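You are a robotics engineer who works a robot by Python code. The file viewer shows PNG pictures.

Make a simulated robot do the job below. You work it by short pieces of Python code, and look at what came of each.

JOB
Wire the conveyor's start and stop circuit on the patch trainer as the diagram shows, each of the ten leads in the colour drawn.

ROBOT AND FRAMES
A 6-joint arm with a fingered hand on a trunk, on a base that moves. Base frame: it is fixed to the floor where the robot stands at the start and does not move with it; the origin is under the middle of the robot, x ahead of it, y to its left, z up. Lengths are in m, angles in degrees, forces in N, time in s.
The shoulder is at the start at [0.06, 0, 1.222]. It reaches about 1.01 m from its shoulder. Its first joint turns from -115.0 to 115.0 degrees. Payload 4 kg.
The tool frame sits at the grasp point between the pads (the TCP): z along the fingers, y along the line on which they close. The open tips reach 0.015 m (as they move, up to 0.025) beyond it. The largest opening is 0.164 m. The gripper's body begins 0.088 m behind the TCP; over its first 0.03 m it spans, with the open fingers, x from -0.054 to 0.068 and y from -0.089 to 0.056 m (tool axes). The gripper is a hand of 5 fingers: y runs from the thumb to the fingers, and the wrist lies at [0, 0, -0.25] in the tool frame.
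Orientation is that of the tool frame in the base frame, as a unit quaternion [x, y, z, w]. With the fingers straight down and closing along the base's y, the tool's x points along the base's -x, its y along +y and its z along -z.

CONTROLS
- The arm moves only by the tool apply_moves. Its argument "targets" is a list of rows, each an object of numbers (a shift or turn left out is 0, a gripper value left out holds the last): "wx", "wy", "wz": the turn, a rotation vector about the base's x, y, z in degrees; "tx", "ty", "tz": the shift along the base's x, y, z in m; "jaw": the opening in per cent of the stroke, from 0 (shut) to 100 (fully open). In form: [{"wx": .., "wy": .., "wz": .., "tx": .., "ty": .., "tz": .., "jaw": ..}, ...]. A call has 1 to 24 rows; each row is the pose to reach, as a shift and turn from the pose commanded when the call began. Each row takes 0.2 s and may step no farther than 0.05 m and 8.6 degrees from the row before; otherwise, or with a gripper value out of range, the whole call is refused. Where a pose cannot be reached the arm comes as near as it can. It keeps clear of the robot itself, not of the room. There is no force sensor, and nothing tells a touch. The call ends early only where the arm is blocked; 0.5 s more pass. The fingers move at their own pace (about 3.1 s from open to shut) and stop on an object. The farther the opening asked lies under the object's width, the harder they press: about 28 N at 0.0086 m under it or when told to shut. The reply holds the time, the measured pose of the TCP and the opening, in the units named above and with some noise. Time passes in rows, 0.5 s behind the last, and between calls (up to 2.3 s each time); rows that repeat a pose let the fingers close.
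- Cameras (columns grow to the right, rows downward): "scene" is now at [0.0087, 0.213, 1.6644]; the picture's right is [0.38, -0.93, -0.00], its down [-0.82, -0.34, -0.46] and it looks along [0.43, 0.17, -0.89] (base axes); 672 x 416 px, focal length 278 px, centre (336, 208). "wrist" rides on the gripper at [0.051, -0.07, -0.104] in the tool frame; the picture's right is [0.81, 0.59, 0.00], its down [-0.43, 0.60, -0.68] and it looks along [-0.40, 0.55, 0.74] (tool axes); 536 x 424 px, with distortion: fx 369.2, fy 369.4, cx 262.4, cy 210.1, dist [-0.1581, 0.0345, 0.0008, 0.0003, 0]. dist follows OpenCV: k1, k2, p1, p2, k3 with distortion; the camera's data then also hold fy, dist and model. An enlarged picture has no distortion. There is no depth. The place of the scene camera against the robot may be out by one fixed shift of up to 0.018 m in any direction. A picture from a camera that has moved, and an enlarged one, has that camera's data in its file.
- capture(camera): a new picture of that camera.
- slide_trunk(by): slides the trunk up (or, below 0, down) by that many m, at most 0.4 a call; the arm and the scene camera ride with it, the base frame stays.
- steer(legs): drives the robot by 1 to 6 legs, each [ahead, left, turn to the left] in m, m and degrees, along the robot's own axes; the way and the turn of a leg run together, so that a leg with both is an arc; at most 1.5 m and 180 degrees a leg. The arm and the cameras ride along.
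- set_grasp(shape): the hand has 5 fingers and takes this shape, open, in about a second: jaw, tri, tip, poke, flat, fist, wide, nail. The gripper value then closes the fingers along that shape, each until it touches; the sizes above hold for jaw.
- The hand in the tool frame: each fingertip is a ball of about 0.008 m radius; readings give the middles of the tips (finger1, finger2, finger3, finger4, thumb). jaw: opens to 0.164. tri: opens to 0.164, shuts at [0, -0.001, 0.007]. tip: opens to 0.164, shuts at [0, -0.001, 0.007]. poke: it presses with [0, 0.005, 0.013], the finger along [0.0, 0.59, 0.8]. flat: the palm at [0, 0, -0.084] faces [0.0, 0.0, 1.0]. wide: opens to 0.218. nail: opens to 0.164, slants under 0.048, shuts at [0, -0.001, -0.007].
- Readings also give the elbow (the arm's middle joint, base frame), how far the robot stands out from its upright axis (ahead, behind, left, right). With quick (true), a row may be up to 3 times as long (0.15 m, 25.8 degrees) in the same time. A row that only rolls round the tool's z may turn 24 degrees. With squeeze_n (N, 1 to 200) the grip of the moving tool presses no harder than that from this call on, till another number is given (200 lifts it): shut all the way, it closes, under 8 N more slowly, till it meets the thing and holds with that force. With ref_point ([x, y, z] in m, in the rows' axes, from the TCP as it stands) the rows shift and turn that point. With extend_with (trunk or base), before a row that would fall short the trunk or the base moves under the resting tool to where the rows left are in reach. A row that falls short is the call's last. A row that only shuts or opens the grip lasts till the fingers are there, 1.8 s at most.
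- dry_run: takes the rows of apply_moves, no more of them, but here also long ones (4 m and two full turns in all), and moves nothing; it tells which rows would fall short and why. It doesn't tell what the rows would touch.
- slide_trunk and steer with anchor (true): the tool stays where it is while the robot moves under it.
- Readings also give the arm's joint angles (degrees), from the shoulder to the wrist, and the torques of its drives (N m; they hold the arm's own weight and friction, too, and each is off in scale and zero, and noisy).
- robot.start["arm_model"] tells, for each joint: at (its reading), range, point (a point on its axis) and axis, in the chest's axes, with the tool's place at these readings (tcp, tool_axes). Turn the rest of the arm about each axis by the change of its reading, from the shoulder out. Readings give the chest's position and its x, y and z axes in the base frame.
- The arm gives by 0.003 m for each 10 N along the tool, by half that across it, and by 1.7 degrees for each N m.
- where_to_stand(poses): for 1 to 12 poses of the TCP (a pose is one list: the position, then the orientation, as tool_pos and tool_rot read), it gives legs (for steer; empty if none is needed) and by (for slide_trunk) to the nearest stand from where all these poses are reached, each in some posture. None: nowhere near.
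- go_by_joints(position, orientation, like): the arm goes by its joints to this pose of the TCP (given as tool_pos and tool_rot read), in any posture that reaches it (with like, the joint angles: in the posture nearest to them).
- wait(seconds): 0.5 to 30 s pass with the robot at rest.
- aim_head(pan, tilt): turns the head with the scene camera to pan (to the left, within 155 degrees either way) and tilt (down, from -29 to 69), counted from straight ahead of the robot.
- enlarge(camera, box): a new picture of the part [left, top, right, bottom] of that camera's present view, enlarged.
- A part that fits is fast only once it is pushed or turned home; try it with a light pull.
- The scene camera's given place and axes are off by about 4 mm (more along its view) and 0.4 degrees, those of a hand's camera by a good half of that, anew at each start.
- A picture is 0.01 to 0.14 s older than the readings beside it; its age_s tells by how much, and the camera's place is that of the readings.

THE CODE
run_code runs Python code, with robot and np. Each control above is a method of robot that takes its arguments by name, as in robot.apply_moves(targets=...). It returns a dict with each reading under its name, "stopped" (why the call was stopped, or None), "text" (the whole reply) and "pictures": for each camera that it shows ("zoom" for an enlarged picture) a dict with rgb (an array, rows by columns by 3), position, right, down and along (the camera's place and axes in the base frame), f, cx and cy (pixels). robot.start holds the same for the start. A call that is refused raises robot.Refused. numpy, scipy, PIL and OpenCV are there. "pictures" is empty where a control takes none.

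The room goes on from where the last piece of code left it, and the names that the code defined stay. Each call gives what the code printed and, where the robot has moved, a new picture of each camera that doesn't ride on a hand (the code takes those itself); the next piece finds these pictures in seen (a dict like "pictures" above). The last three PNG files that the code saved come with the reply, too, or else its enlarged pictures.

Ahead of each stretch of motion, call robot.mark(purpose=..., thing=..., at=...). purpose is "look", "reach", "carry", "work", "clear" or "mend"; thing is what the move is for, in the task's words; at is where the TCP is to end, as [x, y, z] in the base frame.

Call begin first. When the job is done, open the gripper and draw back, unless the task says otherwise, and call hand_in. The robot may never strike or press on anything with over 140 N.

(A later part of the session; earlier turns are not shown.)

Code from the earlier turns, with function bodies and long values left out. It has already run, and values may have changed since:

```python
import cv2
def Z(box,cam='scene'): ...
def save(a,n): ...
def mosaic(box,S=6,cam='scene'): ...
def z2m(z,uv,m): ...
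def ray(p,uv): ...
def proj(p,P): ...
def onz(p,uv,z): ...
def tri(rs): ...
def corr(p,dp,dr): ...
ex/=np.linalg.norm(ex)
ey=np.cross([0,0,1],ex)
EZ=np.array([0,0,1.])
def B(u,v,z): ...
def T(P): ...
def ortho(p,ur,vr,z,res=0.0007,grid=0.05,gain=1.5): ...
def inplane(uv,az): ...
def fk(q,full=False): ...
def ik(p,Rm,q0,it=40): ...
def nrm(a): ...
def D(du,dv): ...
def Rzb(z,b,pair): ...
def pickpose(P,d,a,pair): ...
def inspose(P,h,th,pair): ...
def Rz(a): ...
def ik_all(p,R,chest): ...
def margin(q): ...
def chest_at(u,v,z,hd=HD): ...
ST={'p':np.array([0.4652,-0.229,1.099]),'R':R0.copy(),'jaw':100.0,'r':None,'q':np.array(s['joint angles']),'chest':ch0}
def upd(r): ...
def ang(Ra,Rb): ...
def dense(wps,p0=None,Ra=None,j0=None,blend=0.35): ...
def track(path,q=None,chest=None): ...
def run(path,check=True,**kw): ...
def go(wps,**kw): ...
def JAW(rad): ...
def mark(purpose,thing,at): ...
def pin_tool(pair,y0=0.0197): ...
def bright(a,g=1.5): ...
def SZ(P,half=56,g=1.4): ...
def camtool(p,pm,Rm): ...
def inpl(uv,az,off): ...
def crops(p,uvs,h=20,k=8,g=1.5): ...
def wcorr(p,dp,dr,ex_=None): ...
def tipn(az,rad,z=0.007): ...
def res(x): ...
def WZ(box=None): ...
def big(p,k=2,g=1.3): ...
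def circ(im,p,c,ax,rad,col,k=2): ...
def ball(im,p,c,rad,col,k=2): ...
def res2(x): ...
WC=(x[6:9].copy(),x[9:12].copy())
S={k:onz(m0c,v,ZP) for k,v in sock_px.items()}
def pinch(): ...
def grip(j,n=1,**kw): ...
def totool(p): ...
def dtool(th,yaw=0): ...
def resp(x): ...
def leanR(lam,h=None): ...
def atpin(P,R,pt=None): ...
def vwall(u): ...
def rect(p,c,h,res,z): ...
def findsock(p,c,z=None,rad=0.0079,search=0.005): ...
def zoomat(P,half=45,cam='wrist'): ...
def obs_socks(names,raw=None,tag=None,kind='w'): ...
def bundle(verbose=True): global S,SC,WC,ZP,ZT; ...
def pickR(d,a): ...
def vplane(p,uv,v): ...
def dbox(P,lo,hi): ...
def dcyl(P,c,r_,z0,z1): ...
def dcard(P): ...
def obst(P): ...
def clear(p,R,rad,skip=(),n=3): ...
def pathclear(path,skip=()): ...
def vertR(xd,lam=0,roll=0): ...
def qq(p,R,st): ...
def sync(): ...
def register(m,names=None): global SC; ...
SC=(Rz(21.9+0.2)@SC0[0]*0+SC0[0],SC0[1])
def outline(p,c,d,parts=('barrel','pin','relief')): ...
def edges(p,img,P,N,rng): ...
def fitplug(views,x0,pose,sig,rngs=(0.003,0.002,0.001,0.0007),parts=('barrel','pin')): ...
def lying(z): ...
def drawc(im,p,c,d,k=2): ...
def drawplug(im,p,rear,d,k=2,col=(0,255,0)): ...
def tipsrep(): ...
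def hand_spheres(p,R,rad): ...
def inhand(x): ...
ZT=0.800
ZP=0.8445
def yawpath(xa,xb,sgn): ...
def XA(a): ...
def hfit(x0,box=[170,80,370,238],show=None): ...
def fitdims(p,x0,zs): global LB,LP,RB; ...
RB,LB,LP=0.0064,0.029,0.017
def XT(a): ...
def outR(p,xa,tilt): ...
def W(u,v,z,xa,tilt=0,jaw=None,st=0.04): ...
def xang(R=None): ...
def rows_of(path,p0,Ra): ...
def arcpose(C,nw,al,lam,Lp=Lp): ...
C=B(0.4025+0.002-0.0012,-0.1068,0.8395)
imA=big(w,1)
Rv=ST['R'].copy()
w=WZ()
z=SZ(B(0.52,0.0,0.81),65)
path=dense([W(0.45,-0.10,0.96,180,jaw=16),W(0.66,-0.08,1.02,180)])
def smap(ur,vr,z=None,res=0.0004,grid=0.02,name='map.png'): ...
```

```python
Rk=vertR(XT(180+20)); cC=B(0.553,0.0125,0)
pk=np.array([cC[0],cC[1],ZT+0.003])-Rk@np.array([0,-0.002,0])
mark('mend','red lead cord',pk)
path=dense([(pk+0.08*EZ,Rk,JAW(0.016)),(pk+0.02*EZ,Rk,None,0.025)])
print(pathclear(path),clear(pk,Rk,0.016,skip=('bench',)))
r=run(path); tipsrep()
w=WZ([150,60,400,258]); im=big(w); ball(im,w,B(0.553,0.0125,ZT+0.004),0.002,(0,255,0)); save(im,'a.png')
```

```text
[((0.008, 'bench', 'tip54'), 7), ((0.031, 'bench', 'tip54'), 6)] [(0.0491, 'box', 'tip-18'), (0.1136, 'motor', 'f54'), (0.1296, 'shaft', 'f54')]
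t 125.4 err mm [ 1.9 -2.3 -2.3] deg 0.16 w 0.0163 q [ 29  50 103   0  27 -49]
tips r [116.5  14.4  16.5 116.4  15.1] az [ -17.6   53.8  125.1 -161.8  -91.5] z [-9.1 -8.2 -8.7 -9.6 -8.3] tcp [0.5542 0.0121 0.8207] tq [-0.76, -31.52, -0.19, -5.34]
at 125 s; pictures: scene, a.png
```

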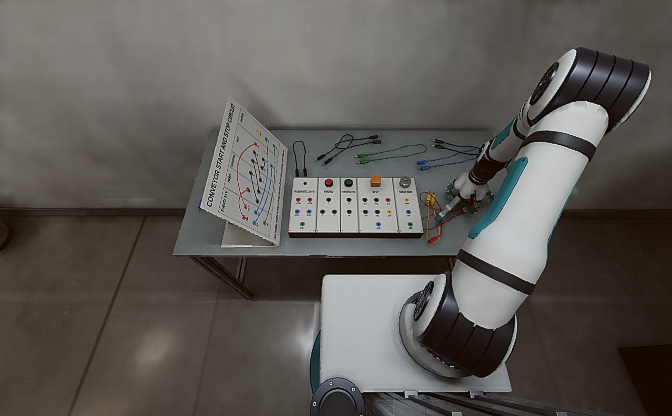

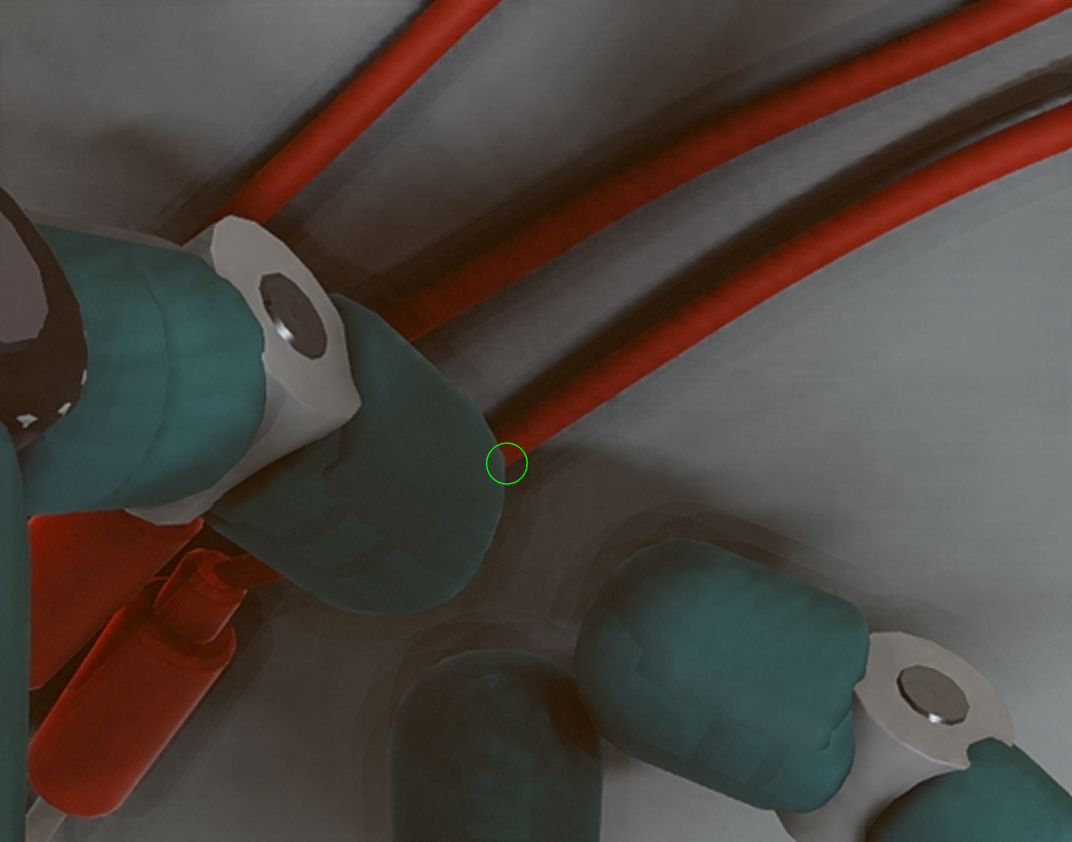

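```python
err=ST['pm']-ST['p']
pk2=pk-err*[1,1,0]*0.8+0.001*ey-0.0005*EZ
r=go([(pk2,Rk,None,0.01)]); tipsrep()
r=run([(ST['p'].copy(),Rk,0)],squeeze_n=5); tipsrep()
w=WZ([150,60,400,258]); im1=big(w,1)
r=go([(ST['p']+0.04*EZ,Rk,0,0.008)]); tipsrep()
w=WZ([150,60,400,258]); save(np.hstack([im1,big(w,1)]),'a.png')
z=SZ(ST['pm'],35); save(big(z,1.5,1.5),'s.png')
```

```text
t 126.5 err mm [ 0.2 -0.4  0.3] deg 0.16 w 0.016 q [ 29  53 102   0  25 -48]
tips r [118.6  16.   16.6 118.3  16.1] az [ -17.7   56.7  128.4 -162.6  -93.2] z [-10.4  -6.7  -6.8 -10.5  -7.5] tcp [0.551  0.0168 0.8028] tq [-0.67, -33.0, -0.18, -4.85]
t 127.8 err mm [ 0.6 -0.   1.7] deg 0.20 w 0.0002 q [ 29  53 102   0  26 -48]
tips r [116.8   6.4   7.  116.2   7.1] az [ -18.2   39.9  139.  -161.8  -92.4] z [ -8.8  -4.3  -4.8 -10.4  -5.6] tcp [0.5514 0.0172 0.8042] tq [-0.3, -28.62, -0.09, -3.29]
t 130.0 err mm [ 1.1 -0.8 -0.8] deg 0.19 w 0.0002 q [ 29  47 104   0  29 -48]
tips r [97.9  6.4  6.7 97.6  7.3] az [ -18.    39.9  142.3 -162.   -87.6] z [ 3.3 -4.3 -2.2  2.6 -4.8] tcp [0.5518 0.0164 0.8417] tq [-0.96, -31.53, -0.24, -5.65]
at 130 s; pictures: scene, a.png, s.png
```

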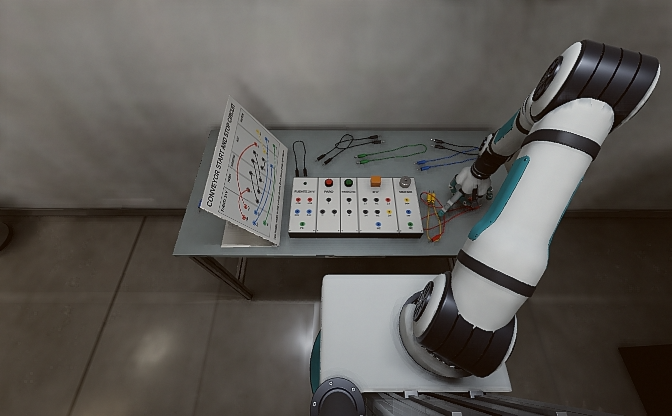

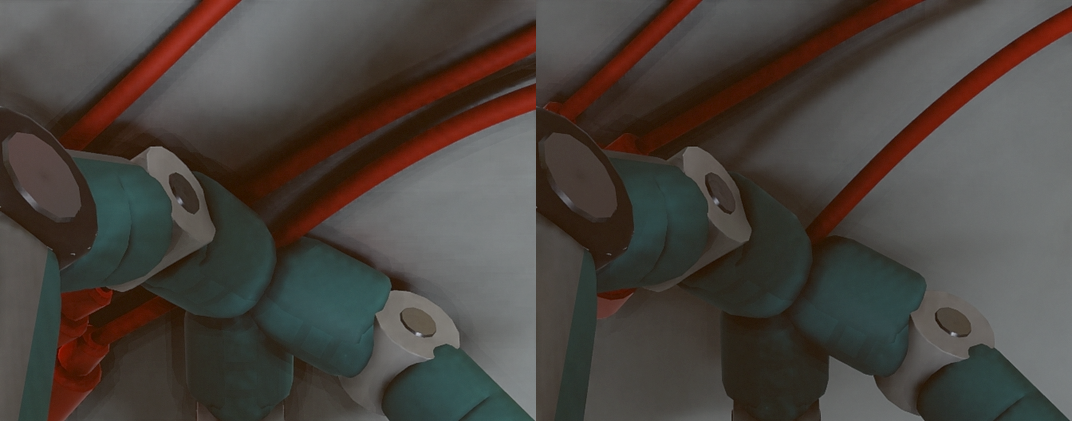

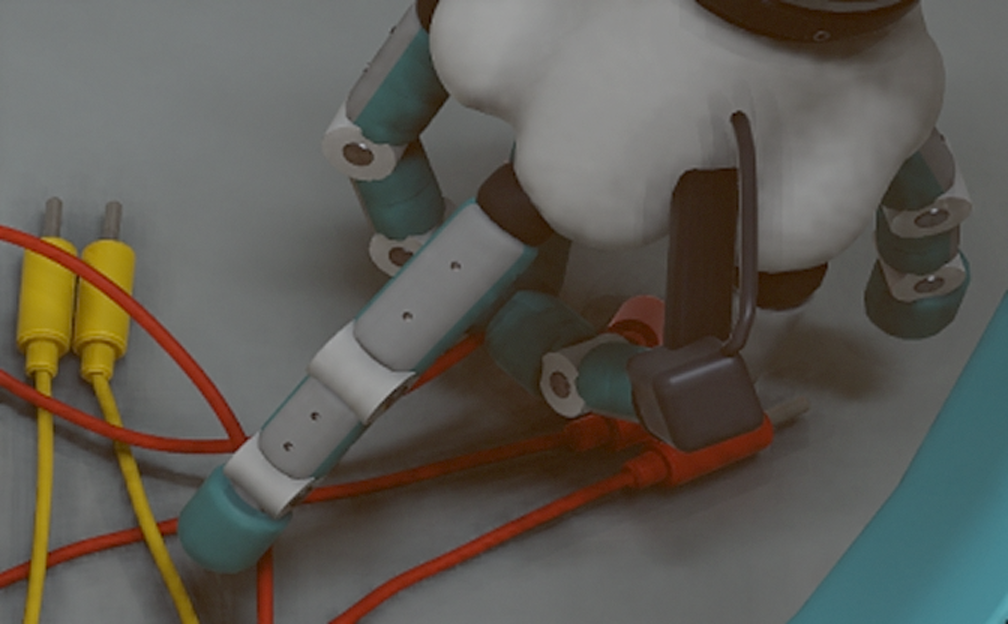

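```python
HOLD=True
mark('carry','red lead, first plug',S['23']+0.09*EZ)
r=go([(B(0.50,0.017,0.95),Rk,0,0.02)]); tipsrep()
w=WZ(); save(big(w),'a.png')
z=SZ(ST['pm']-0.03*EZ,35); save(big(z,1.5,1.5),'s.png')
```

```text
t 131.7 err mm [ 0.3 -0.6 -2.6] deg 0.15 w 0.0002 q [ 24  32 112   0  37 -43]
tips r [97.9  6.4  6.7 97.6  7.3] az [ -18.    39.9  142.3 -162.   -87.6] z [ 3.3 -4.3 -2.2  2.6 -4.8] tcp [0.5003 0.0164 0.9474] tq [-0.52, -27.42, -0.19, -7.8]
at 134 s; pictures: scene, a.png, s.png
```

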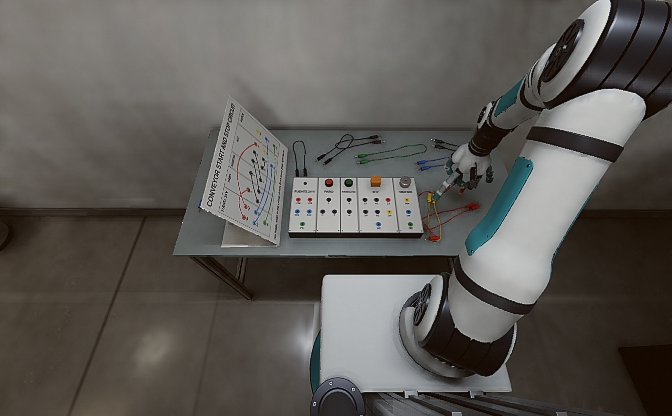

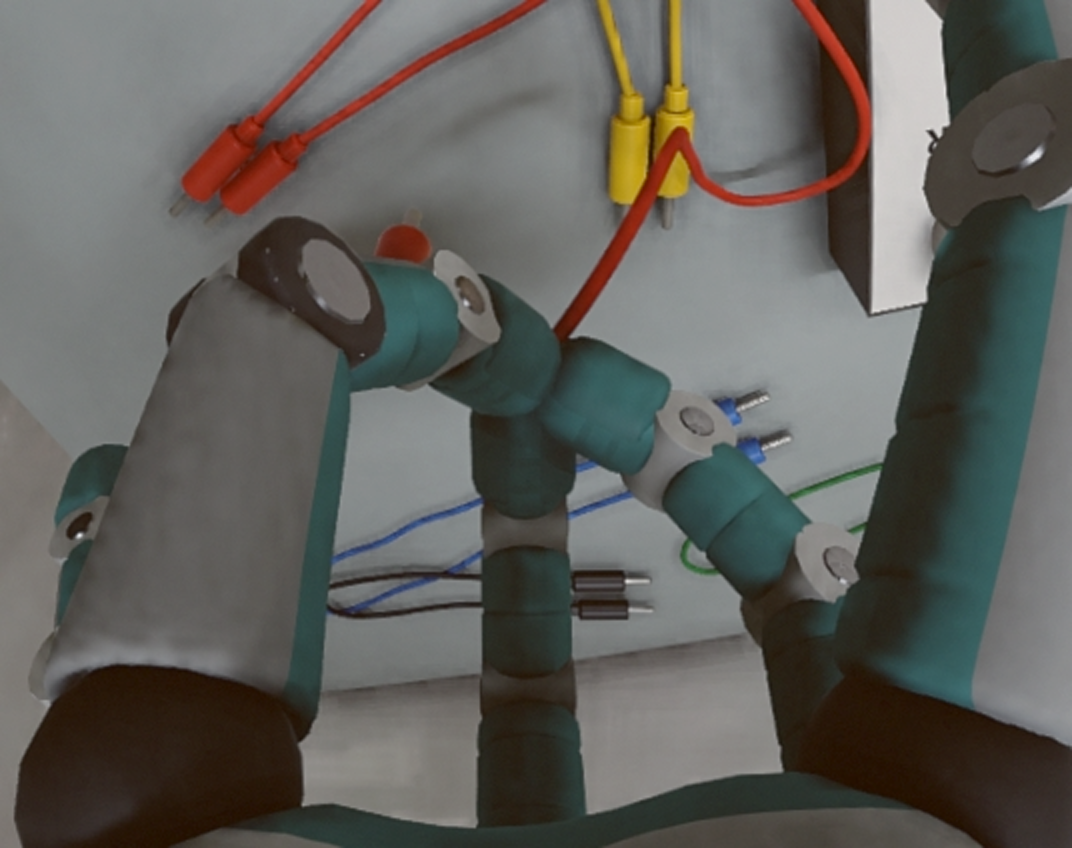

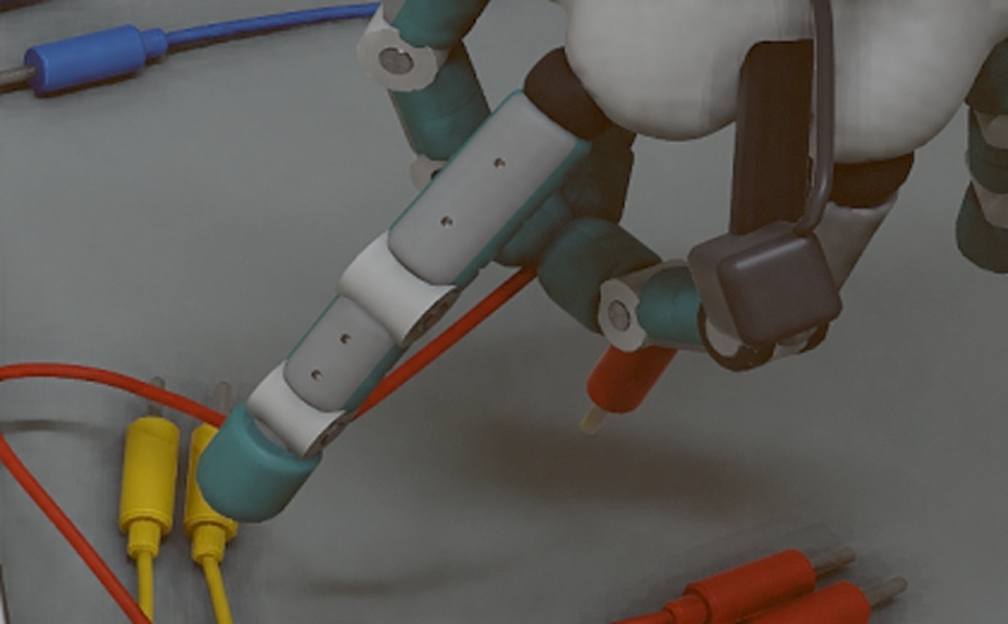

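```python
Pt,e=tri([ray(w,(413/2,214/2)),ray(z,(591/1.5,423/1.5))]); print(T(Pt),e, 'tool',ST['Rm'].T@(Pt-ST['pm']))
LT=LB/2+LP-0.002
def hanging(x):
    d=nrm(np.tan(np.radians(x[3]))*ex+np.tan(np.radians(x[4]))*ey-EZ); return B(*x[:3])-LT*d,d
def WP(P,half=45): return wcorr(zoomat(P,half),*WC)
def hangfit(Pt,tl=(0,0),views='ws',sig=(0.002,0.002,0.002,8,8),show='a.png',rngs=(0.002,0.0015,0.001,0.0007)):
    vs=[]
    if 'w' in views: vs.append(WP(Pt+0.012*EZ,50))
    if 's' in views: vs.append(SZ(Pt+0.012*EZ,22))
    x,e=fitplug(vs,[*T(Pt),*tl],hanging,sig,rngs=rngs); c,d=hanging(x)
    ims=[]
    for v in vs:
        im=big(v,1.25,1.5); drawc(im,v,c,d,1.25); ims.append(im[:520])
    if show: save(np.hstack(ims),show)
    print('tip',np.round(x[:3],4),'lean',np.round(x[3:],1),'e %.3f'%e); return x,vs
xg,vs=hangfit(Pt)
```

```text
[ 0.5246 -0.001   0.8974] [np.float64(0.0009818339159085522), np.float64(0.000981833915908635)] tool [-0.017  -0.0246  0.0501]
tip [0.5306 0.0068 0.8804] lean [ -5.6 -10.5] e 0.086
at 134 s; pictures: a.png
```

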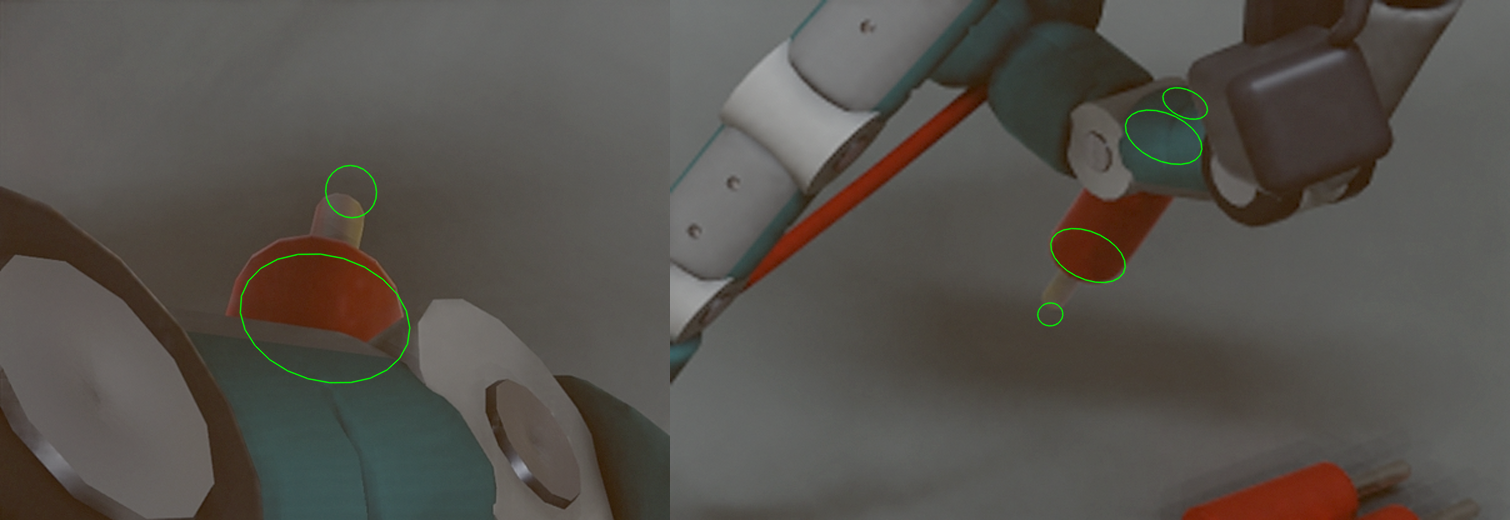

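```python
tipT=ST['Rm'].T@(B(0.529,0.005,0.884)-ST['pm']); print(tipT)
Rh=vertR(XT(272)); ph_=S['23']+0.016*EZ-Rh@tipT
path=dense([(B(0.40,0.0,0.965),vertR(XT(240)),0,0.025),(ph_+0.015*EZ,Rh,0,0.02),(ph_,Rh,0,0.01)])
print(len(path),pathclear(path))
r=run(path); tipsrep()
Pt=ST['pm']+ST['Rm']@tipT
a=WP(Pt,60); b=SZ(Pt,25)
save(np.hstack([big(a,1.25,1.5)[:520],big(b,1.25,1.5)[:520]]),'a.png')
```

```text
[-0.0231 -0.0204  0.0635]
13 [((0.0415, 'relay', 'tip198'), 12), ((0.0502, 'relay', 'tip198'), 11)]
t 138.1 err mm [0.4 0.5 2.4] deg 0.62 w 0.0002 q [ -3  27 125   1  28 -89]
tips r [97.9  6.4  6.7 97.6  7.3] az [ -18.    39.9  142.3 -162.   -87.6] z [ 3.3 -4.3 -2.2  2.6 -4.8] tcp [ 0.2786 -0.0159  0.9255] tq [-0.36, -24.85, -0.11, -5.85]
at 140 s; pictures: scene, a.png
```

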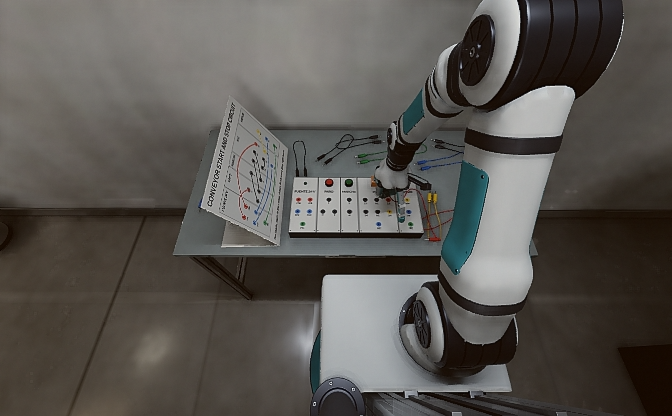

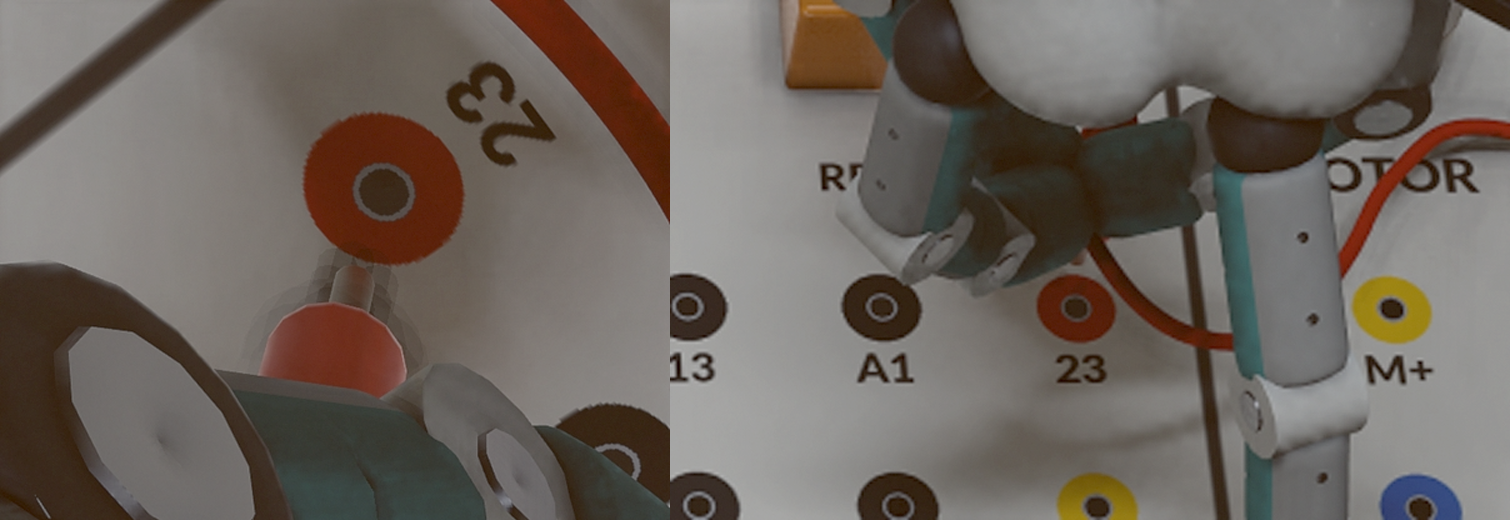

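```python
def anchor(p,k):
    P,rad,e,ok=findsock(p,S[k]); Pk=S[k].copy(); Pk[2]=ZP; q=dict(p); q['position']=p['position']+(Pk-P)
    print('sock',k,np.round(1000*(T(P)-T(Pk))[:2],1),'r %.2f e %.2f ok %.2f'%(rad*1000,e*1000,ok)); return q
for k in S: S[k][2]=ZP
a2,b2=anchor(a,'23'),anchor(b,'23')
uva,uvb=(353/1.25,283/1.25),(407/1.25,256/1.25)
save(np.hstack([crops(a,[uva],h=50,k=5),crops(b,[uvb],h=25,k=10)]),'a.png')
Pt,e=tri([ray(a2,uva),ray(b2,uvb)]); print(np.round(1000*(T(Pt)-T(S['23'])),1),e,ST['Rm'].T@(Pt-ST['pm']))
```

```text
sock 23 [-0.9 -1.4] r 8.07 e 0.03 ok 0.99
sock 23 [ 0.  -0.5] r 8.14 e 0.04 ok 1.00
[-1.5  3.5 13.8] [np.float64(0.0003215378070350903), np.float64(0.0003215378070351637)] [-0.0264 -0.0187  0.0671]
at 140 s; pictures: a.png
```

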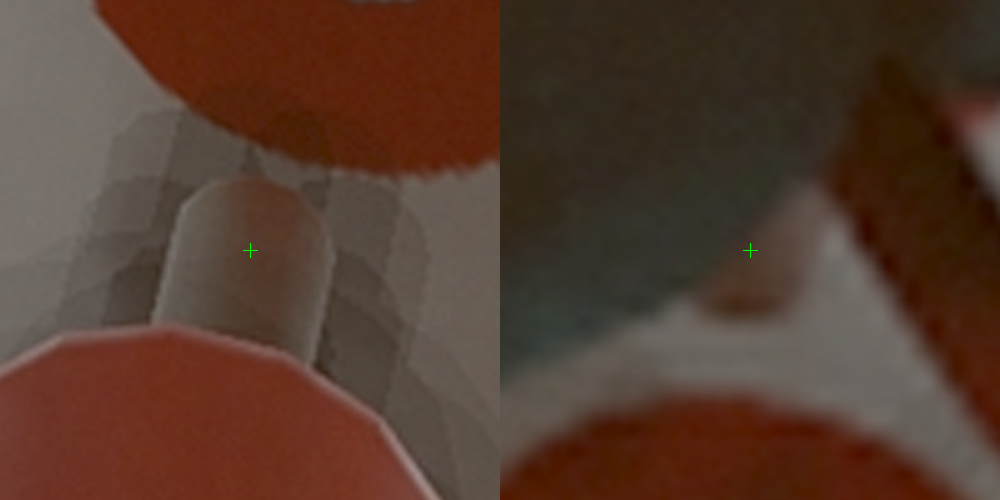

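```python
def nudge(du,dv,dz,st=0.006,**kw): return go([(ST['p']+0.001*(du*ex+dv*ey+dz*EZ),ST['R'],None,st)],**kw)
r=nudge(1.5,-3.5,-9.8)
Pt=S['23']+0.004*EZ
a=WP(Pt,45); b=SZ(Pt,14); 
ia,ib=big(a,1.25,1.5),big(b,1.25,1.5)
save(np.hstack([ia[:520],ib[:520]]),'a.png')
```

```text
t 140.3 err mm [ 2.2 -1.3  2.4] deg 0.62 w 0.0002 q [ -3  28 126   1  26 -89]
at 141 s; pictures: scene, a.png
```

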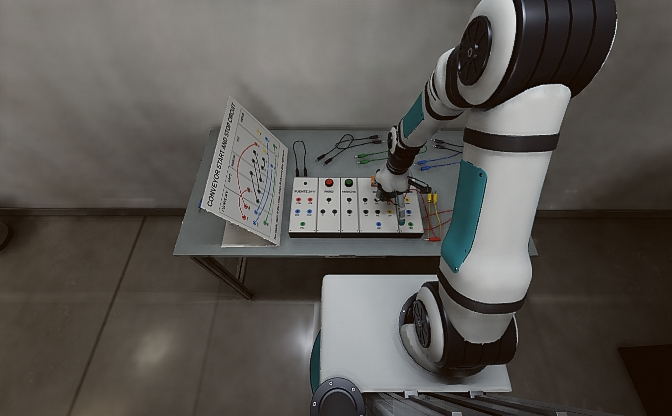

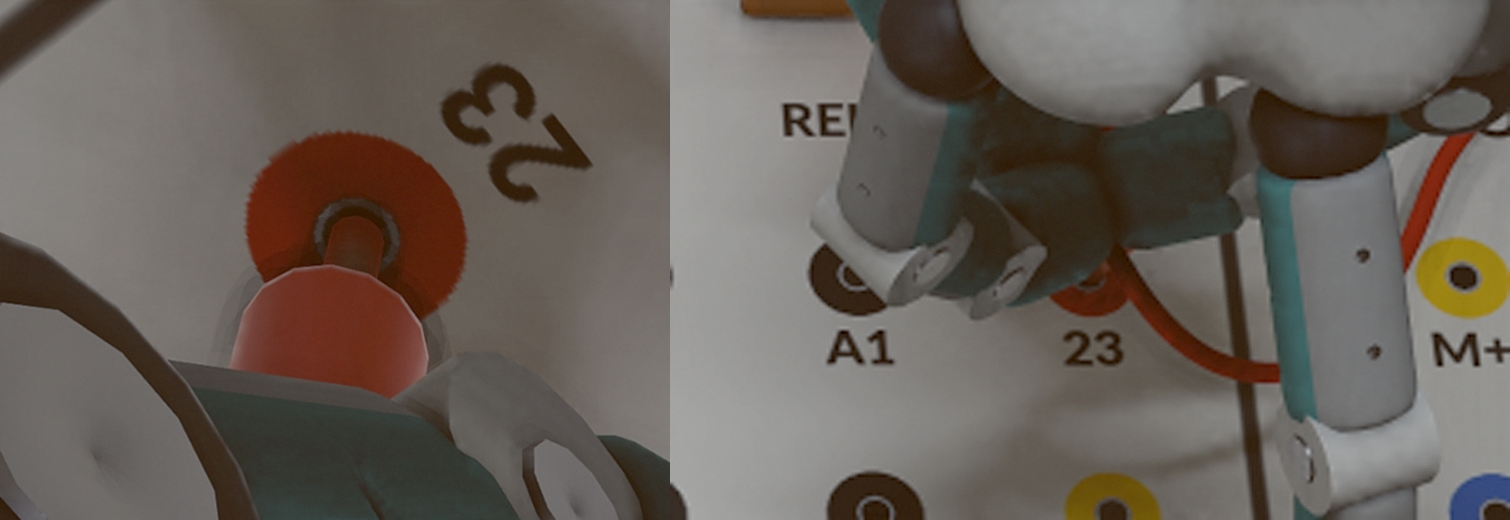

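```python
a2=anchor(a,'23'); print(np.round(1000*(T(onz(a2,(356/1.25,243/1.25),ZP+0.004))-T(S['23'])),1))
r=nudge(-1.2,1.2,-1)
a=WP(Pt,45); i1=big(a,1,1.5)
r=nudge(0,0,-5,st=0.003)
a=WP(Pt,45); i2=big(a,1,1.5)
save(np.hstack([i1,i2]),'a.png')
```

```text
sock 23 [ 0.  -0.8] r 8.03 e 0.02 ok 0.74
[ 0.9 -1.3  4. ]
t 141.6 err mm [ 1.2 -1.2  1.4] deg 0.62 w 0.0002 q [ -3  29 125   1  26 -89]
t 142.9 err mm [3.2 1.1 1.7] deg 0.61 w 0.0002 q [ -3  30 125   1  25 -89]
at 143 s; pictures: scene, a.png
```

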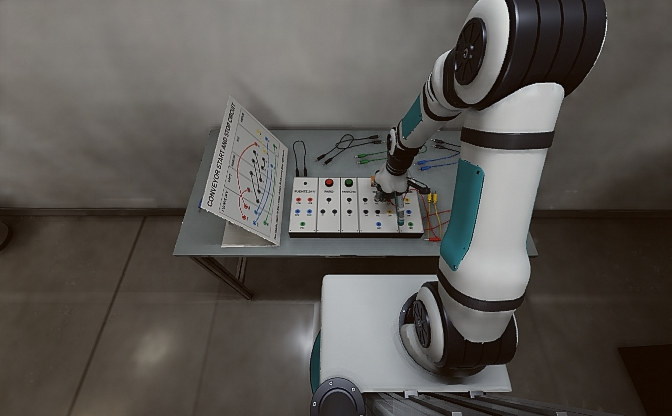

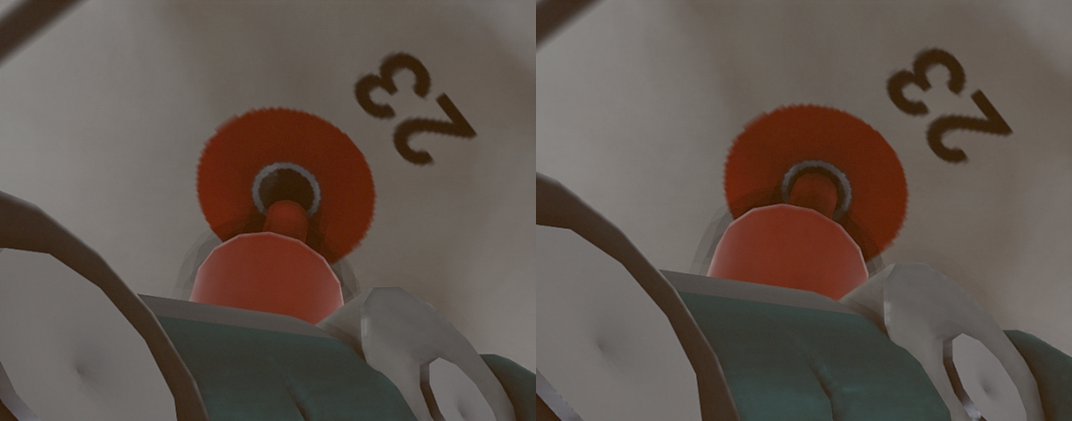

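```python
r=nudge(0,0,-5,st=0.003)
a=WP(Pt,45); i1=big(a,1,1.5)
r=nudge(0,0,-5,st=0.003)
a=WP(Pt,45); i2=big(a,1,1.5)
save(np.hstack([i1,i2]),'a.png')
b=SZ(Pt,20); save(big(b,1.25,1.5),'s.png')
```

```text
t 143.6 err mm [ 1.3  1.  -0.8] deg 0.62 w 0.0002 q [ -3  30 125   1  25 -89]
t 144.3 err mm [2.5 0.1 2. ] deg 0.62 w 0.0002 q [ -3  31 125   1  24 -89]
at 144 s; pictures: scene, a.png, s.png
```

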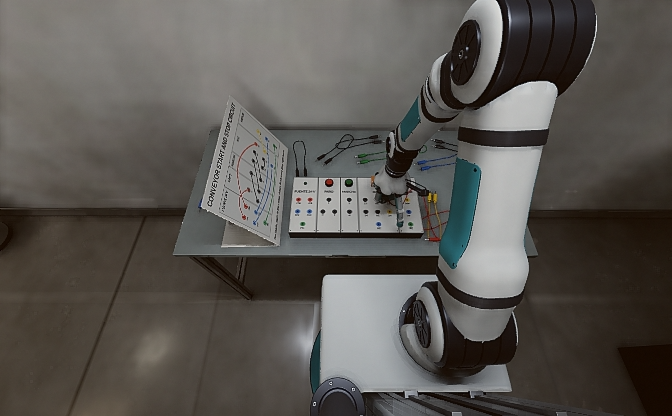

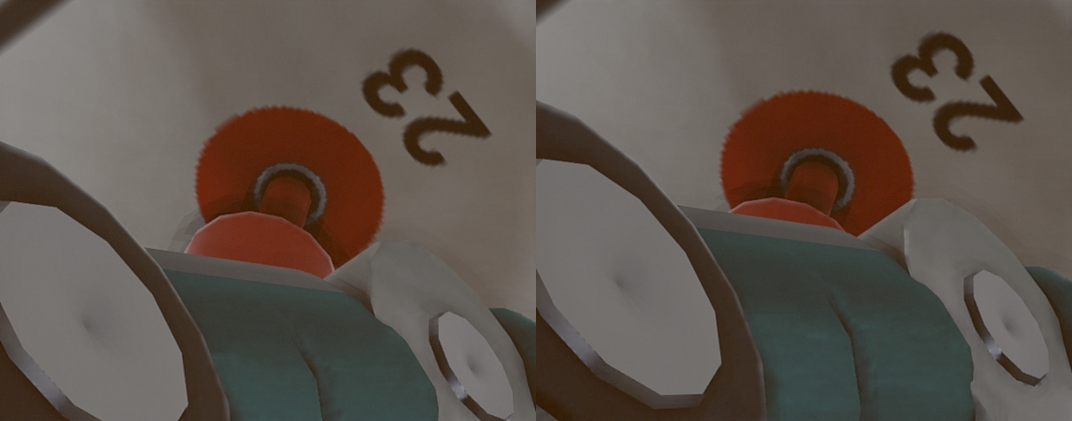

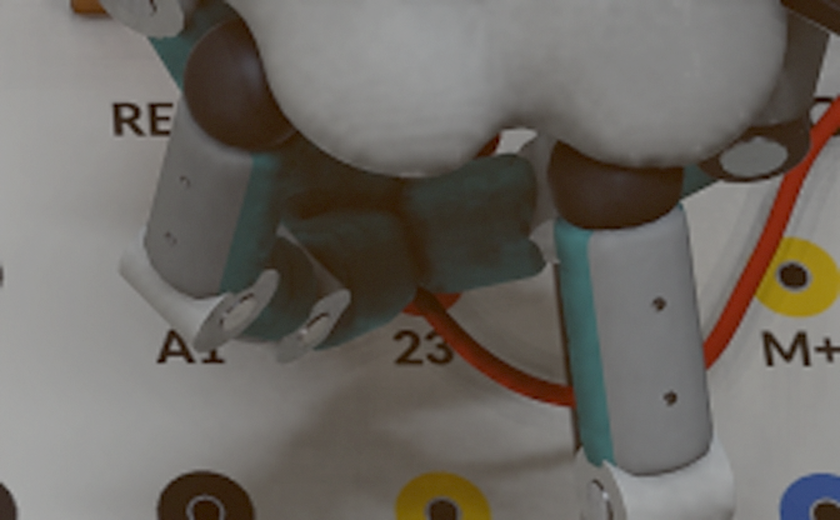

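```python
ims=[]
for i in range(3): a=WP(Pt,45); ims.append(a['rgb'].astype(float))
a['rgb']=np.mean(ims,0).astype(np.uint8); a2=anchor(a,'23'); uv=proj(a2,S['23'])
save(np.hstack([crops(a2,[uv],h=60,k=6,g=2.4),bright(cv2.resize(rect(a2,S['23'],0.006,0.00002,ZP),(720,720)),2.4)]),'a.png')
print(T(a2['position'])-T(S['23']))
```

```text
sock 23 [ 0.9 -0.9] r 7.91 e 0.07 ok 0.71
[ 0.0567 -0.0722  0.1557]
at 144 s; pictures: a.png
```

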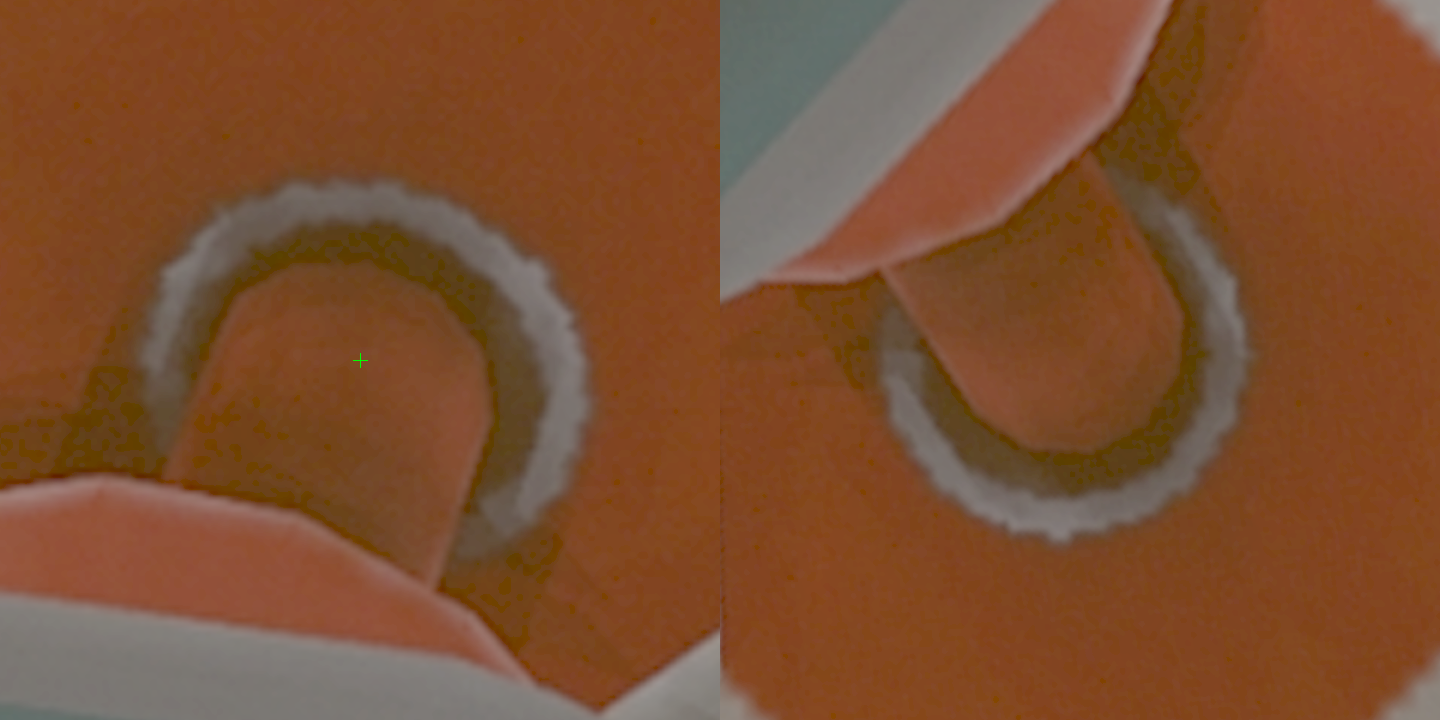

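```python
r=nudge(-10,6,-2,st=0.004)
a=WP(Pt+0.01*EZ,55); a2=anchor(a,'23'); 
def seated(k):
    def f(x):
        d=nrm(np.tan(np.radians(x[1]))*ex+np.tan(np.radians(x[2]))*ey-EZ); return S[k]+(x[0]-LP-LB/2)*d,d
    return f
im=big(a2,2,1.8); drawc(im,a2,*seated('23')([0.002,0,0])); save(im,'a.png')
b=SZ(Pt,20); save(big(b,1.25,1.5),'s.png')
```

```text
t 145.2 err mm [ 1.3 -0.2  1.1] deg 0.12 w 0.0002 q [ -4  32 124   0  25 -88]
sock 23 [0.4 0. ] r 8.03 e 0.03 ok 0.76
at 145 s; pictures: scene, a.png, s.png
```

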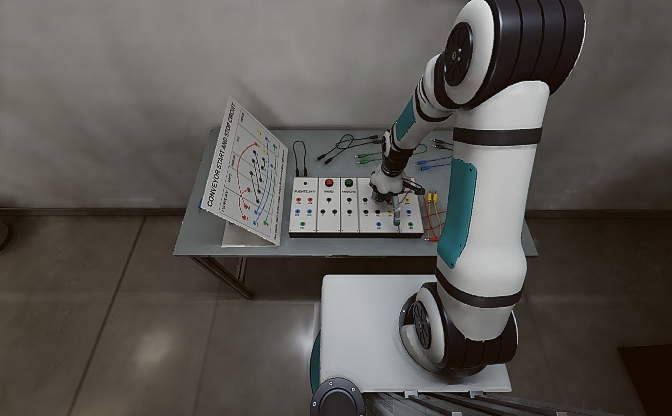

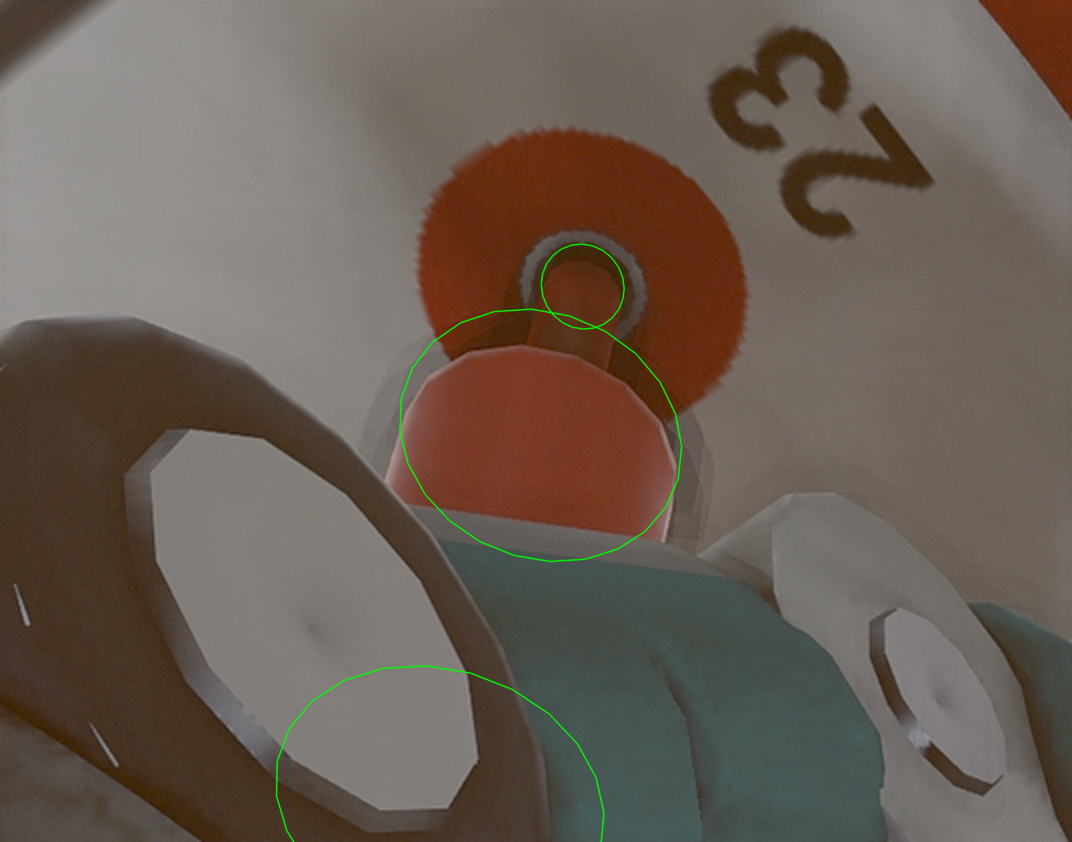

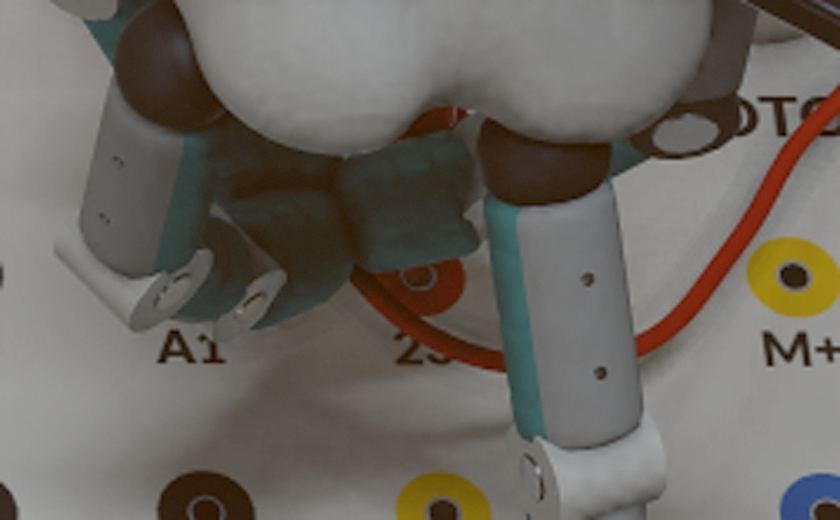

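```python
ims=[]
for i in range(2):
    r=nudge(-3,-9,-3,st=0.004)
    a=WP(S['23']+0.015*EZ,55); a2=anchor(a,'23'); im=big(a2,1.25,1.8); drawc(im,a2,*seated('23')([0.002,0,0]),1.25); ims.append(im)
save(np.hstack(ims),'a.png')
b=SZ(S['23']+0.02*EZ,20); save(big(b,1.25,1.5),'s.png')
```

```text
t 146.2 err mm [ 3.  -0.6  1.5] deg 0.17 w 0.0002 q [ -5  32 125   1  23 -87]
sock 23 [-0.4 -2.7] r 8.10 e 0.08 ok 0.82
t 147.2 err mm [2.9 0.3 0.5] deg 0.17 w 0.0002 q [ -5  31 126   1  22 -87]
sock 23 [-0.5  0.6] r 8.12 e 0.04 ok 0.44
at 147 s; pictures: scene, a.png, s.png
```

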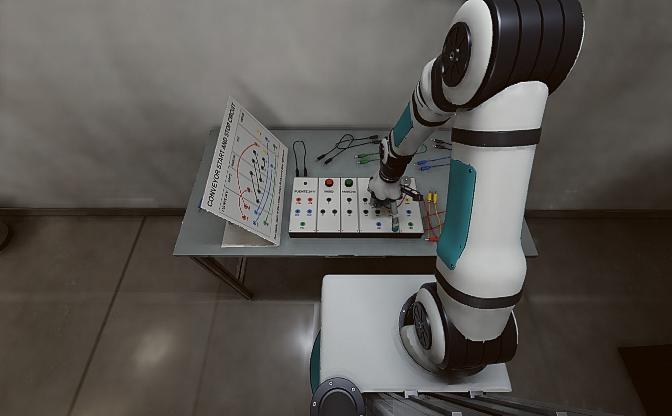

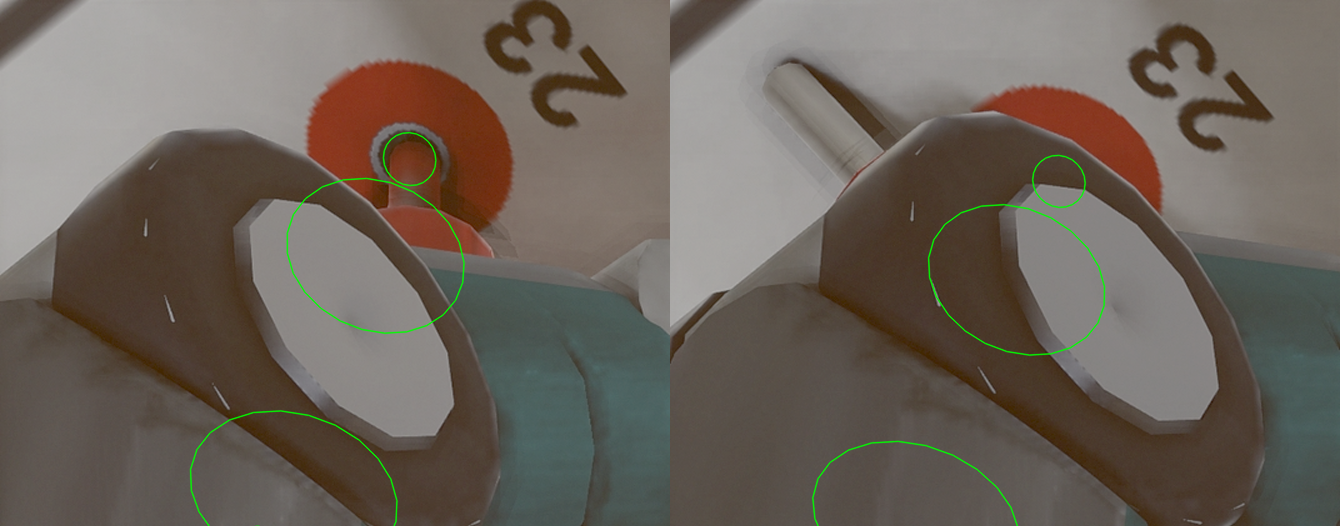

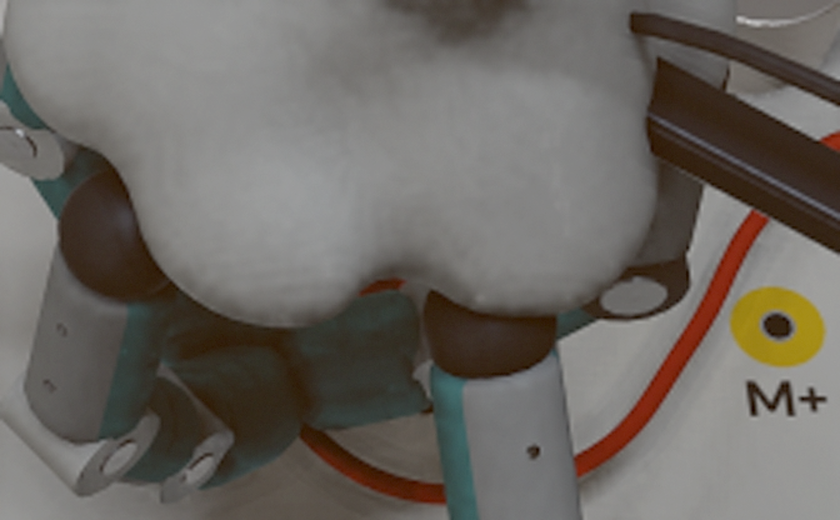

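```python
mark('mend','red lead, first plug: set down to grip nearer',B(0.29,-0.06,ZP+0.016))
R3=vertR(XT(333))
path=dense([(B(0.27,-0.03,0.93),vertR(XT(285)),0,0.02),(B(0.225,-0.05,0.925),R3,0,0.02),(B(0.235,-0.052,0.905),R3,0,0.012),(B(0.268,-0.058,0.885),R3,0,0.012),(B(0.29,-0.06,ZP+0.016),R3,0,0.012)])
qs,mx,mg=track(path); print(len(path),mx,mg,pathclear(path))
r=run(path)
HOLD=False
r=run([(ST['p'].copy(),R3,JAW(0.017))]); 
mark('mend','red lead cord',B(0.26,-0.05,ZP+0.003))
r=go([(ST['p']+0.02*EZ,R3,None,0.015),(B(0.30,-0.05,0.93),vertR(XT(270)),None,0.03),(B(0.31,-0.05,0.94),vertR(XT(190)),None,0.03)]); tipsrep()
m=smap((0.14,0.50),(-0.16,0.08),ZP+0.005,res=0.0003)
```

```text
17 6.43332975654522 16.246127763861494 [((0.001, 'box', 'tip54'), 16), ((0.0094, 'box', 'tip54'), 15)]
t 151.0 err mm [1.2 0.9 0.8] deg 0.43 w 0.0002 q [  -2   34  131    0   16 -151]
t 152.4 err mm [1.4 0.7 1. ] deg 0.43 w 0.0188 q [  -2   34  131    0   16 -151]
t 156.8 err mm [ 2.5 -0.6 -0.4] deg 0.35 w 0.0188 q [  1  22 131   0  27 -10]
tips r [114.6  17.2  17.1 119.3  18.6] az [ -17.7   54.9  125.  -161.8  -92.2] z [ -7.   -7.2  -9.  -10.6  -8.8] tcp [ 0.3125 -0.0506  0.9396] tq [-0.39, -21.87, -0.34, -5.96]
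at 157 s; pictures: scene, map.png
```

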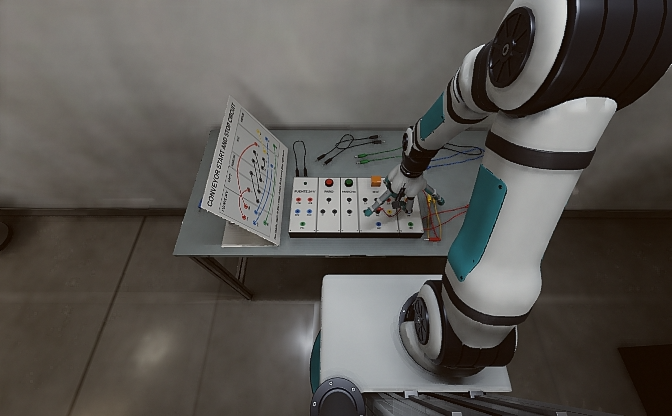

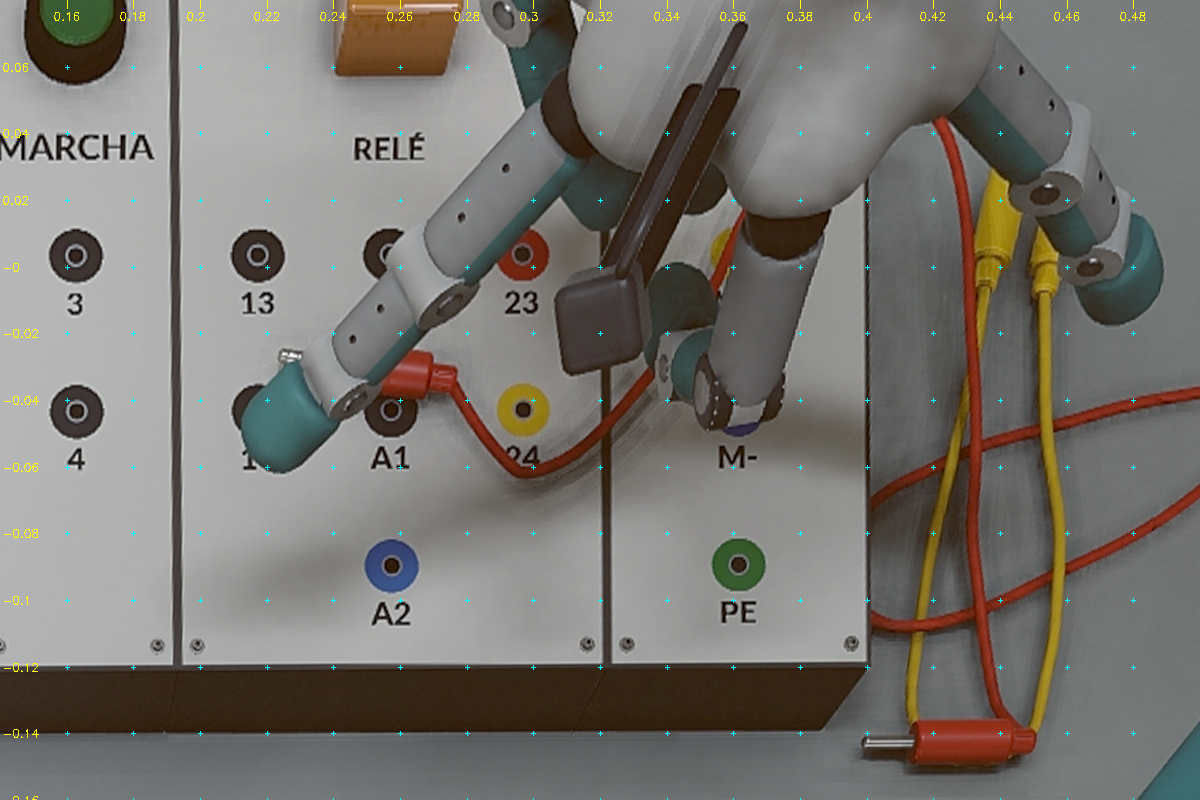

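```python
xk=132; Rk=vertR(XT(xk)); rel=B(0.2765,-0.0345,ZP); cC=rel-0.0095*XT(127)
GC=np.array([0,-0.001,0]); pk=np.array([cC[0],cC[1],ZP+0.003])-Rk@GC
mark('mend','red lead cord',pk)
path=dense([(pk+0.05*EZ,Rk,JAW(0.016),0.03),(pk+0.02*EZ,Rk,None,0.02)])
print(pathclear(path),clear(pk,Rk,0.016,skip=('box',)))
r=run(path); tipsrep()
w=WZ([150,40,400,238]); xl,e=fitplug([w],[0.2545,-0.0305,171],lying(ZP+RB),[0.004,0.004,8]); print(xl,e)
im=big(w); drawc(im,w,*lying(ZP+RB)(xl)); ball(im,w,cC+0.005*EZ,0.002,(0,255,255)); save(im,'a.png')
```

```text
[((0.008, 'box', 'tip54'), 8), ((0.0278, 'box', 'tip54'), 7)] [(0.0325, 'bench', 'tip54'), (0.0349, 'marcha', 'tip-18'), (0.0388, 'relay', 'f54')]
t 159.0 err mm [1.2 0.9 0.6] deg 0.53 w 0.0159 q [ -3  34 128   0  19  51]
tips r [117.3  15.8  15.6 119.1  16.1] az [ -17.9   54.   127.2 -162.8  -90.4] z [ -9.9  -6.9  -8.7 -10.1  -8. ] tcp [ 0.2842 -0.0405  0.8681] tq [-0.45, -25.96, -0.27, -3.98]
[  0.2525  -0.0317 171.7568] 0.07545782339407076
at 159 s; pictures: scene, a.png
```

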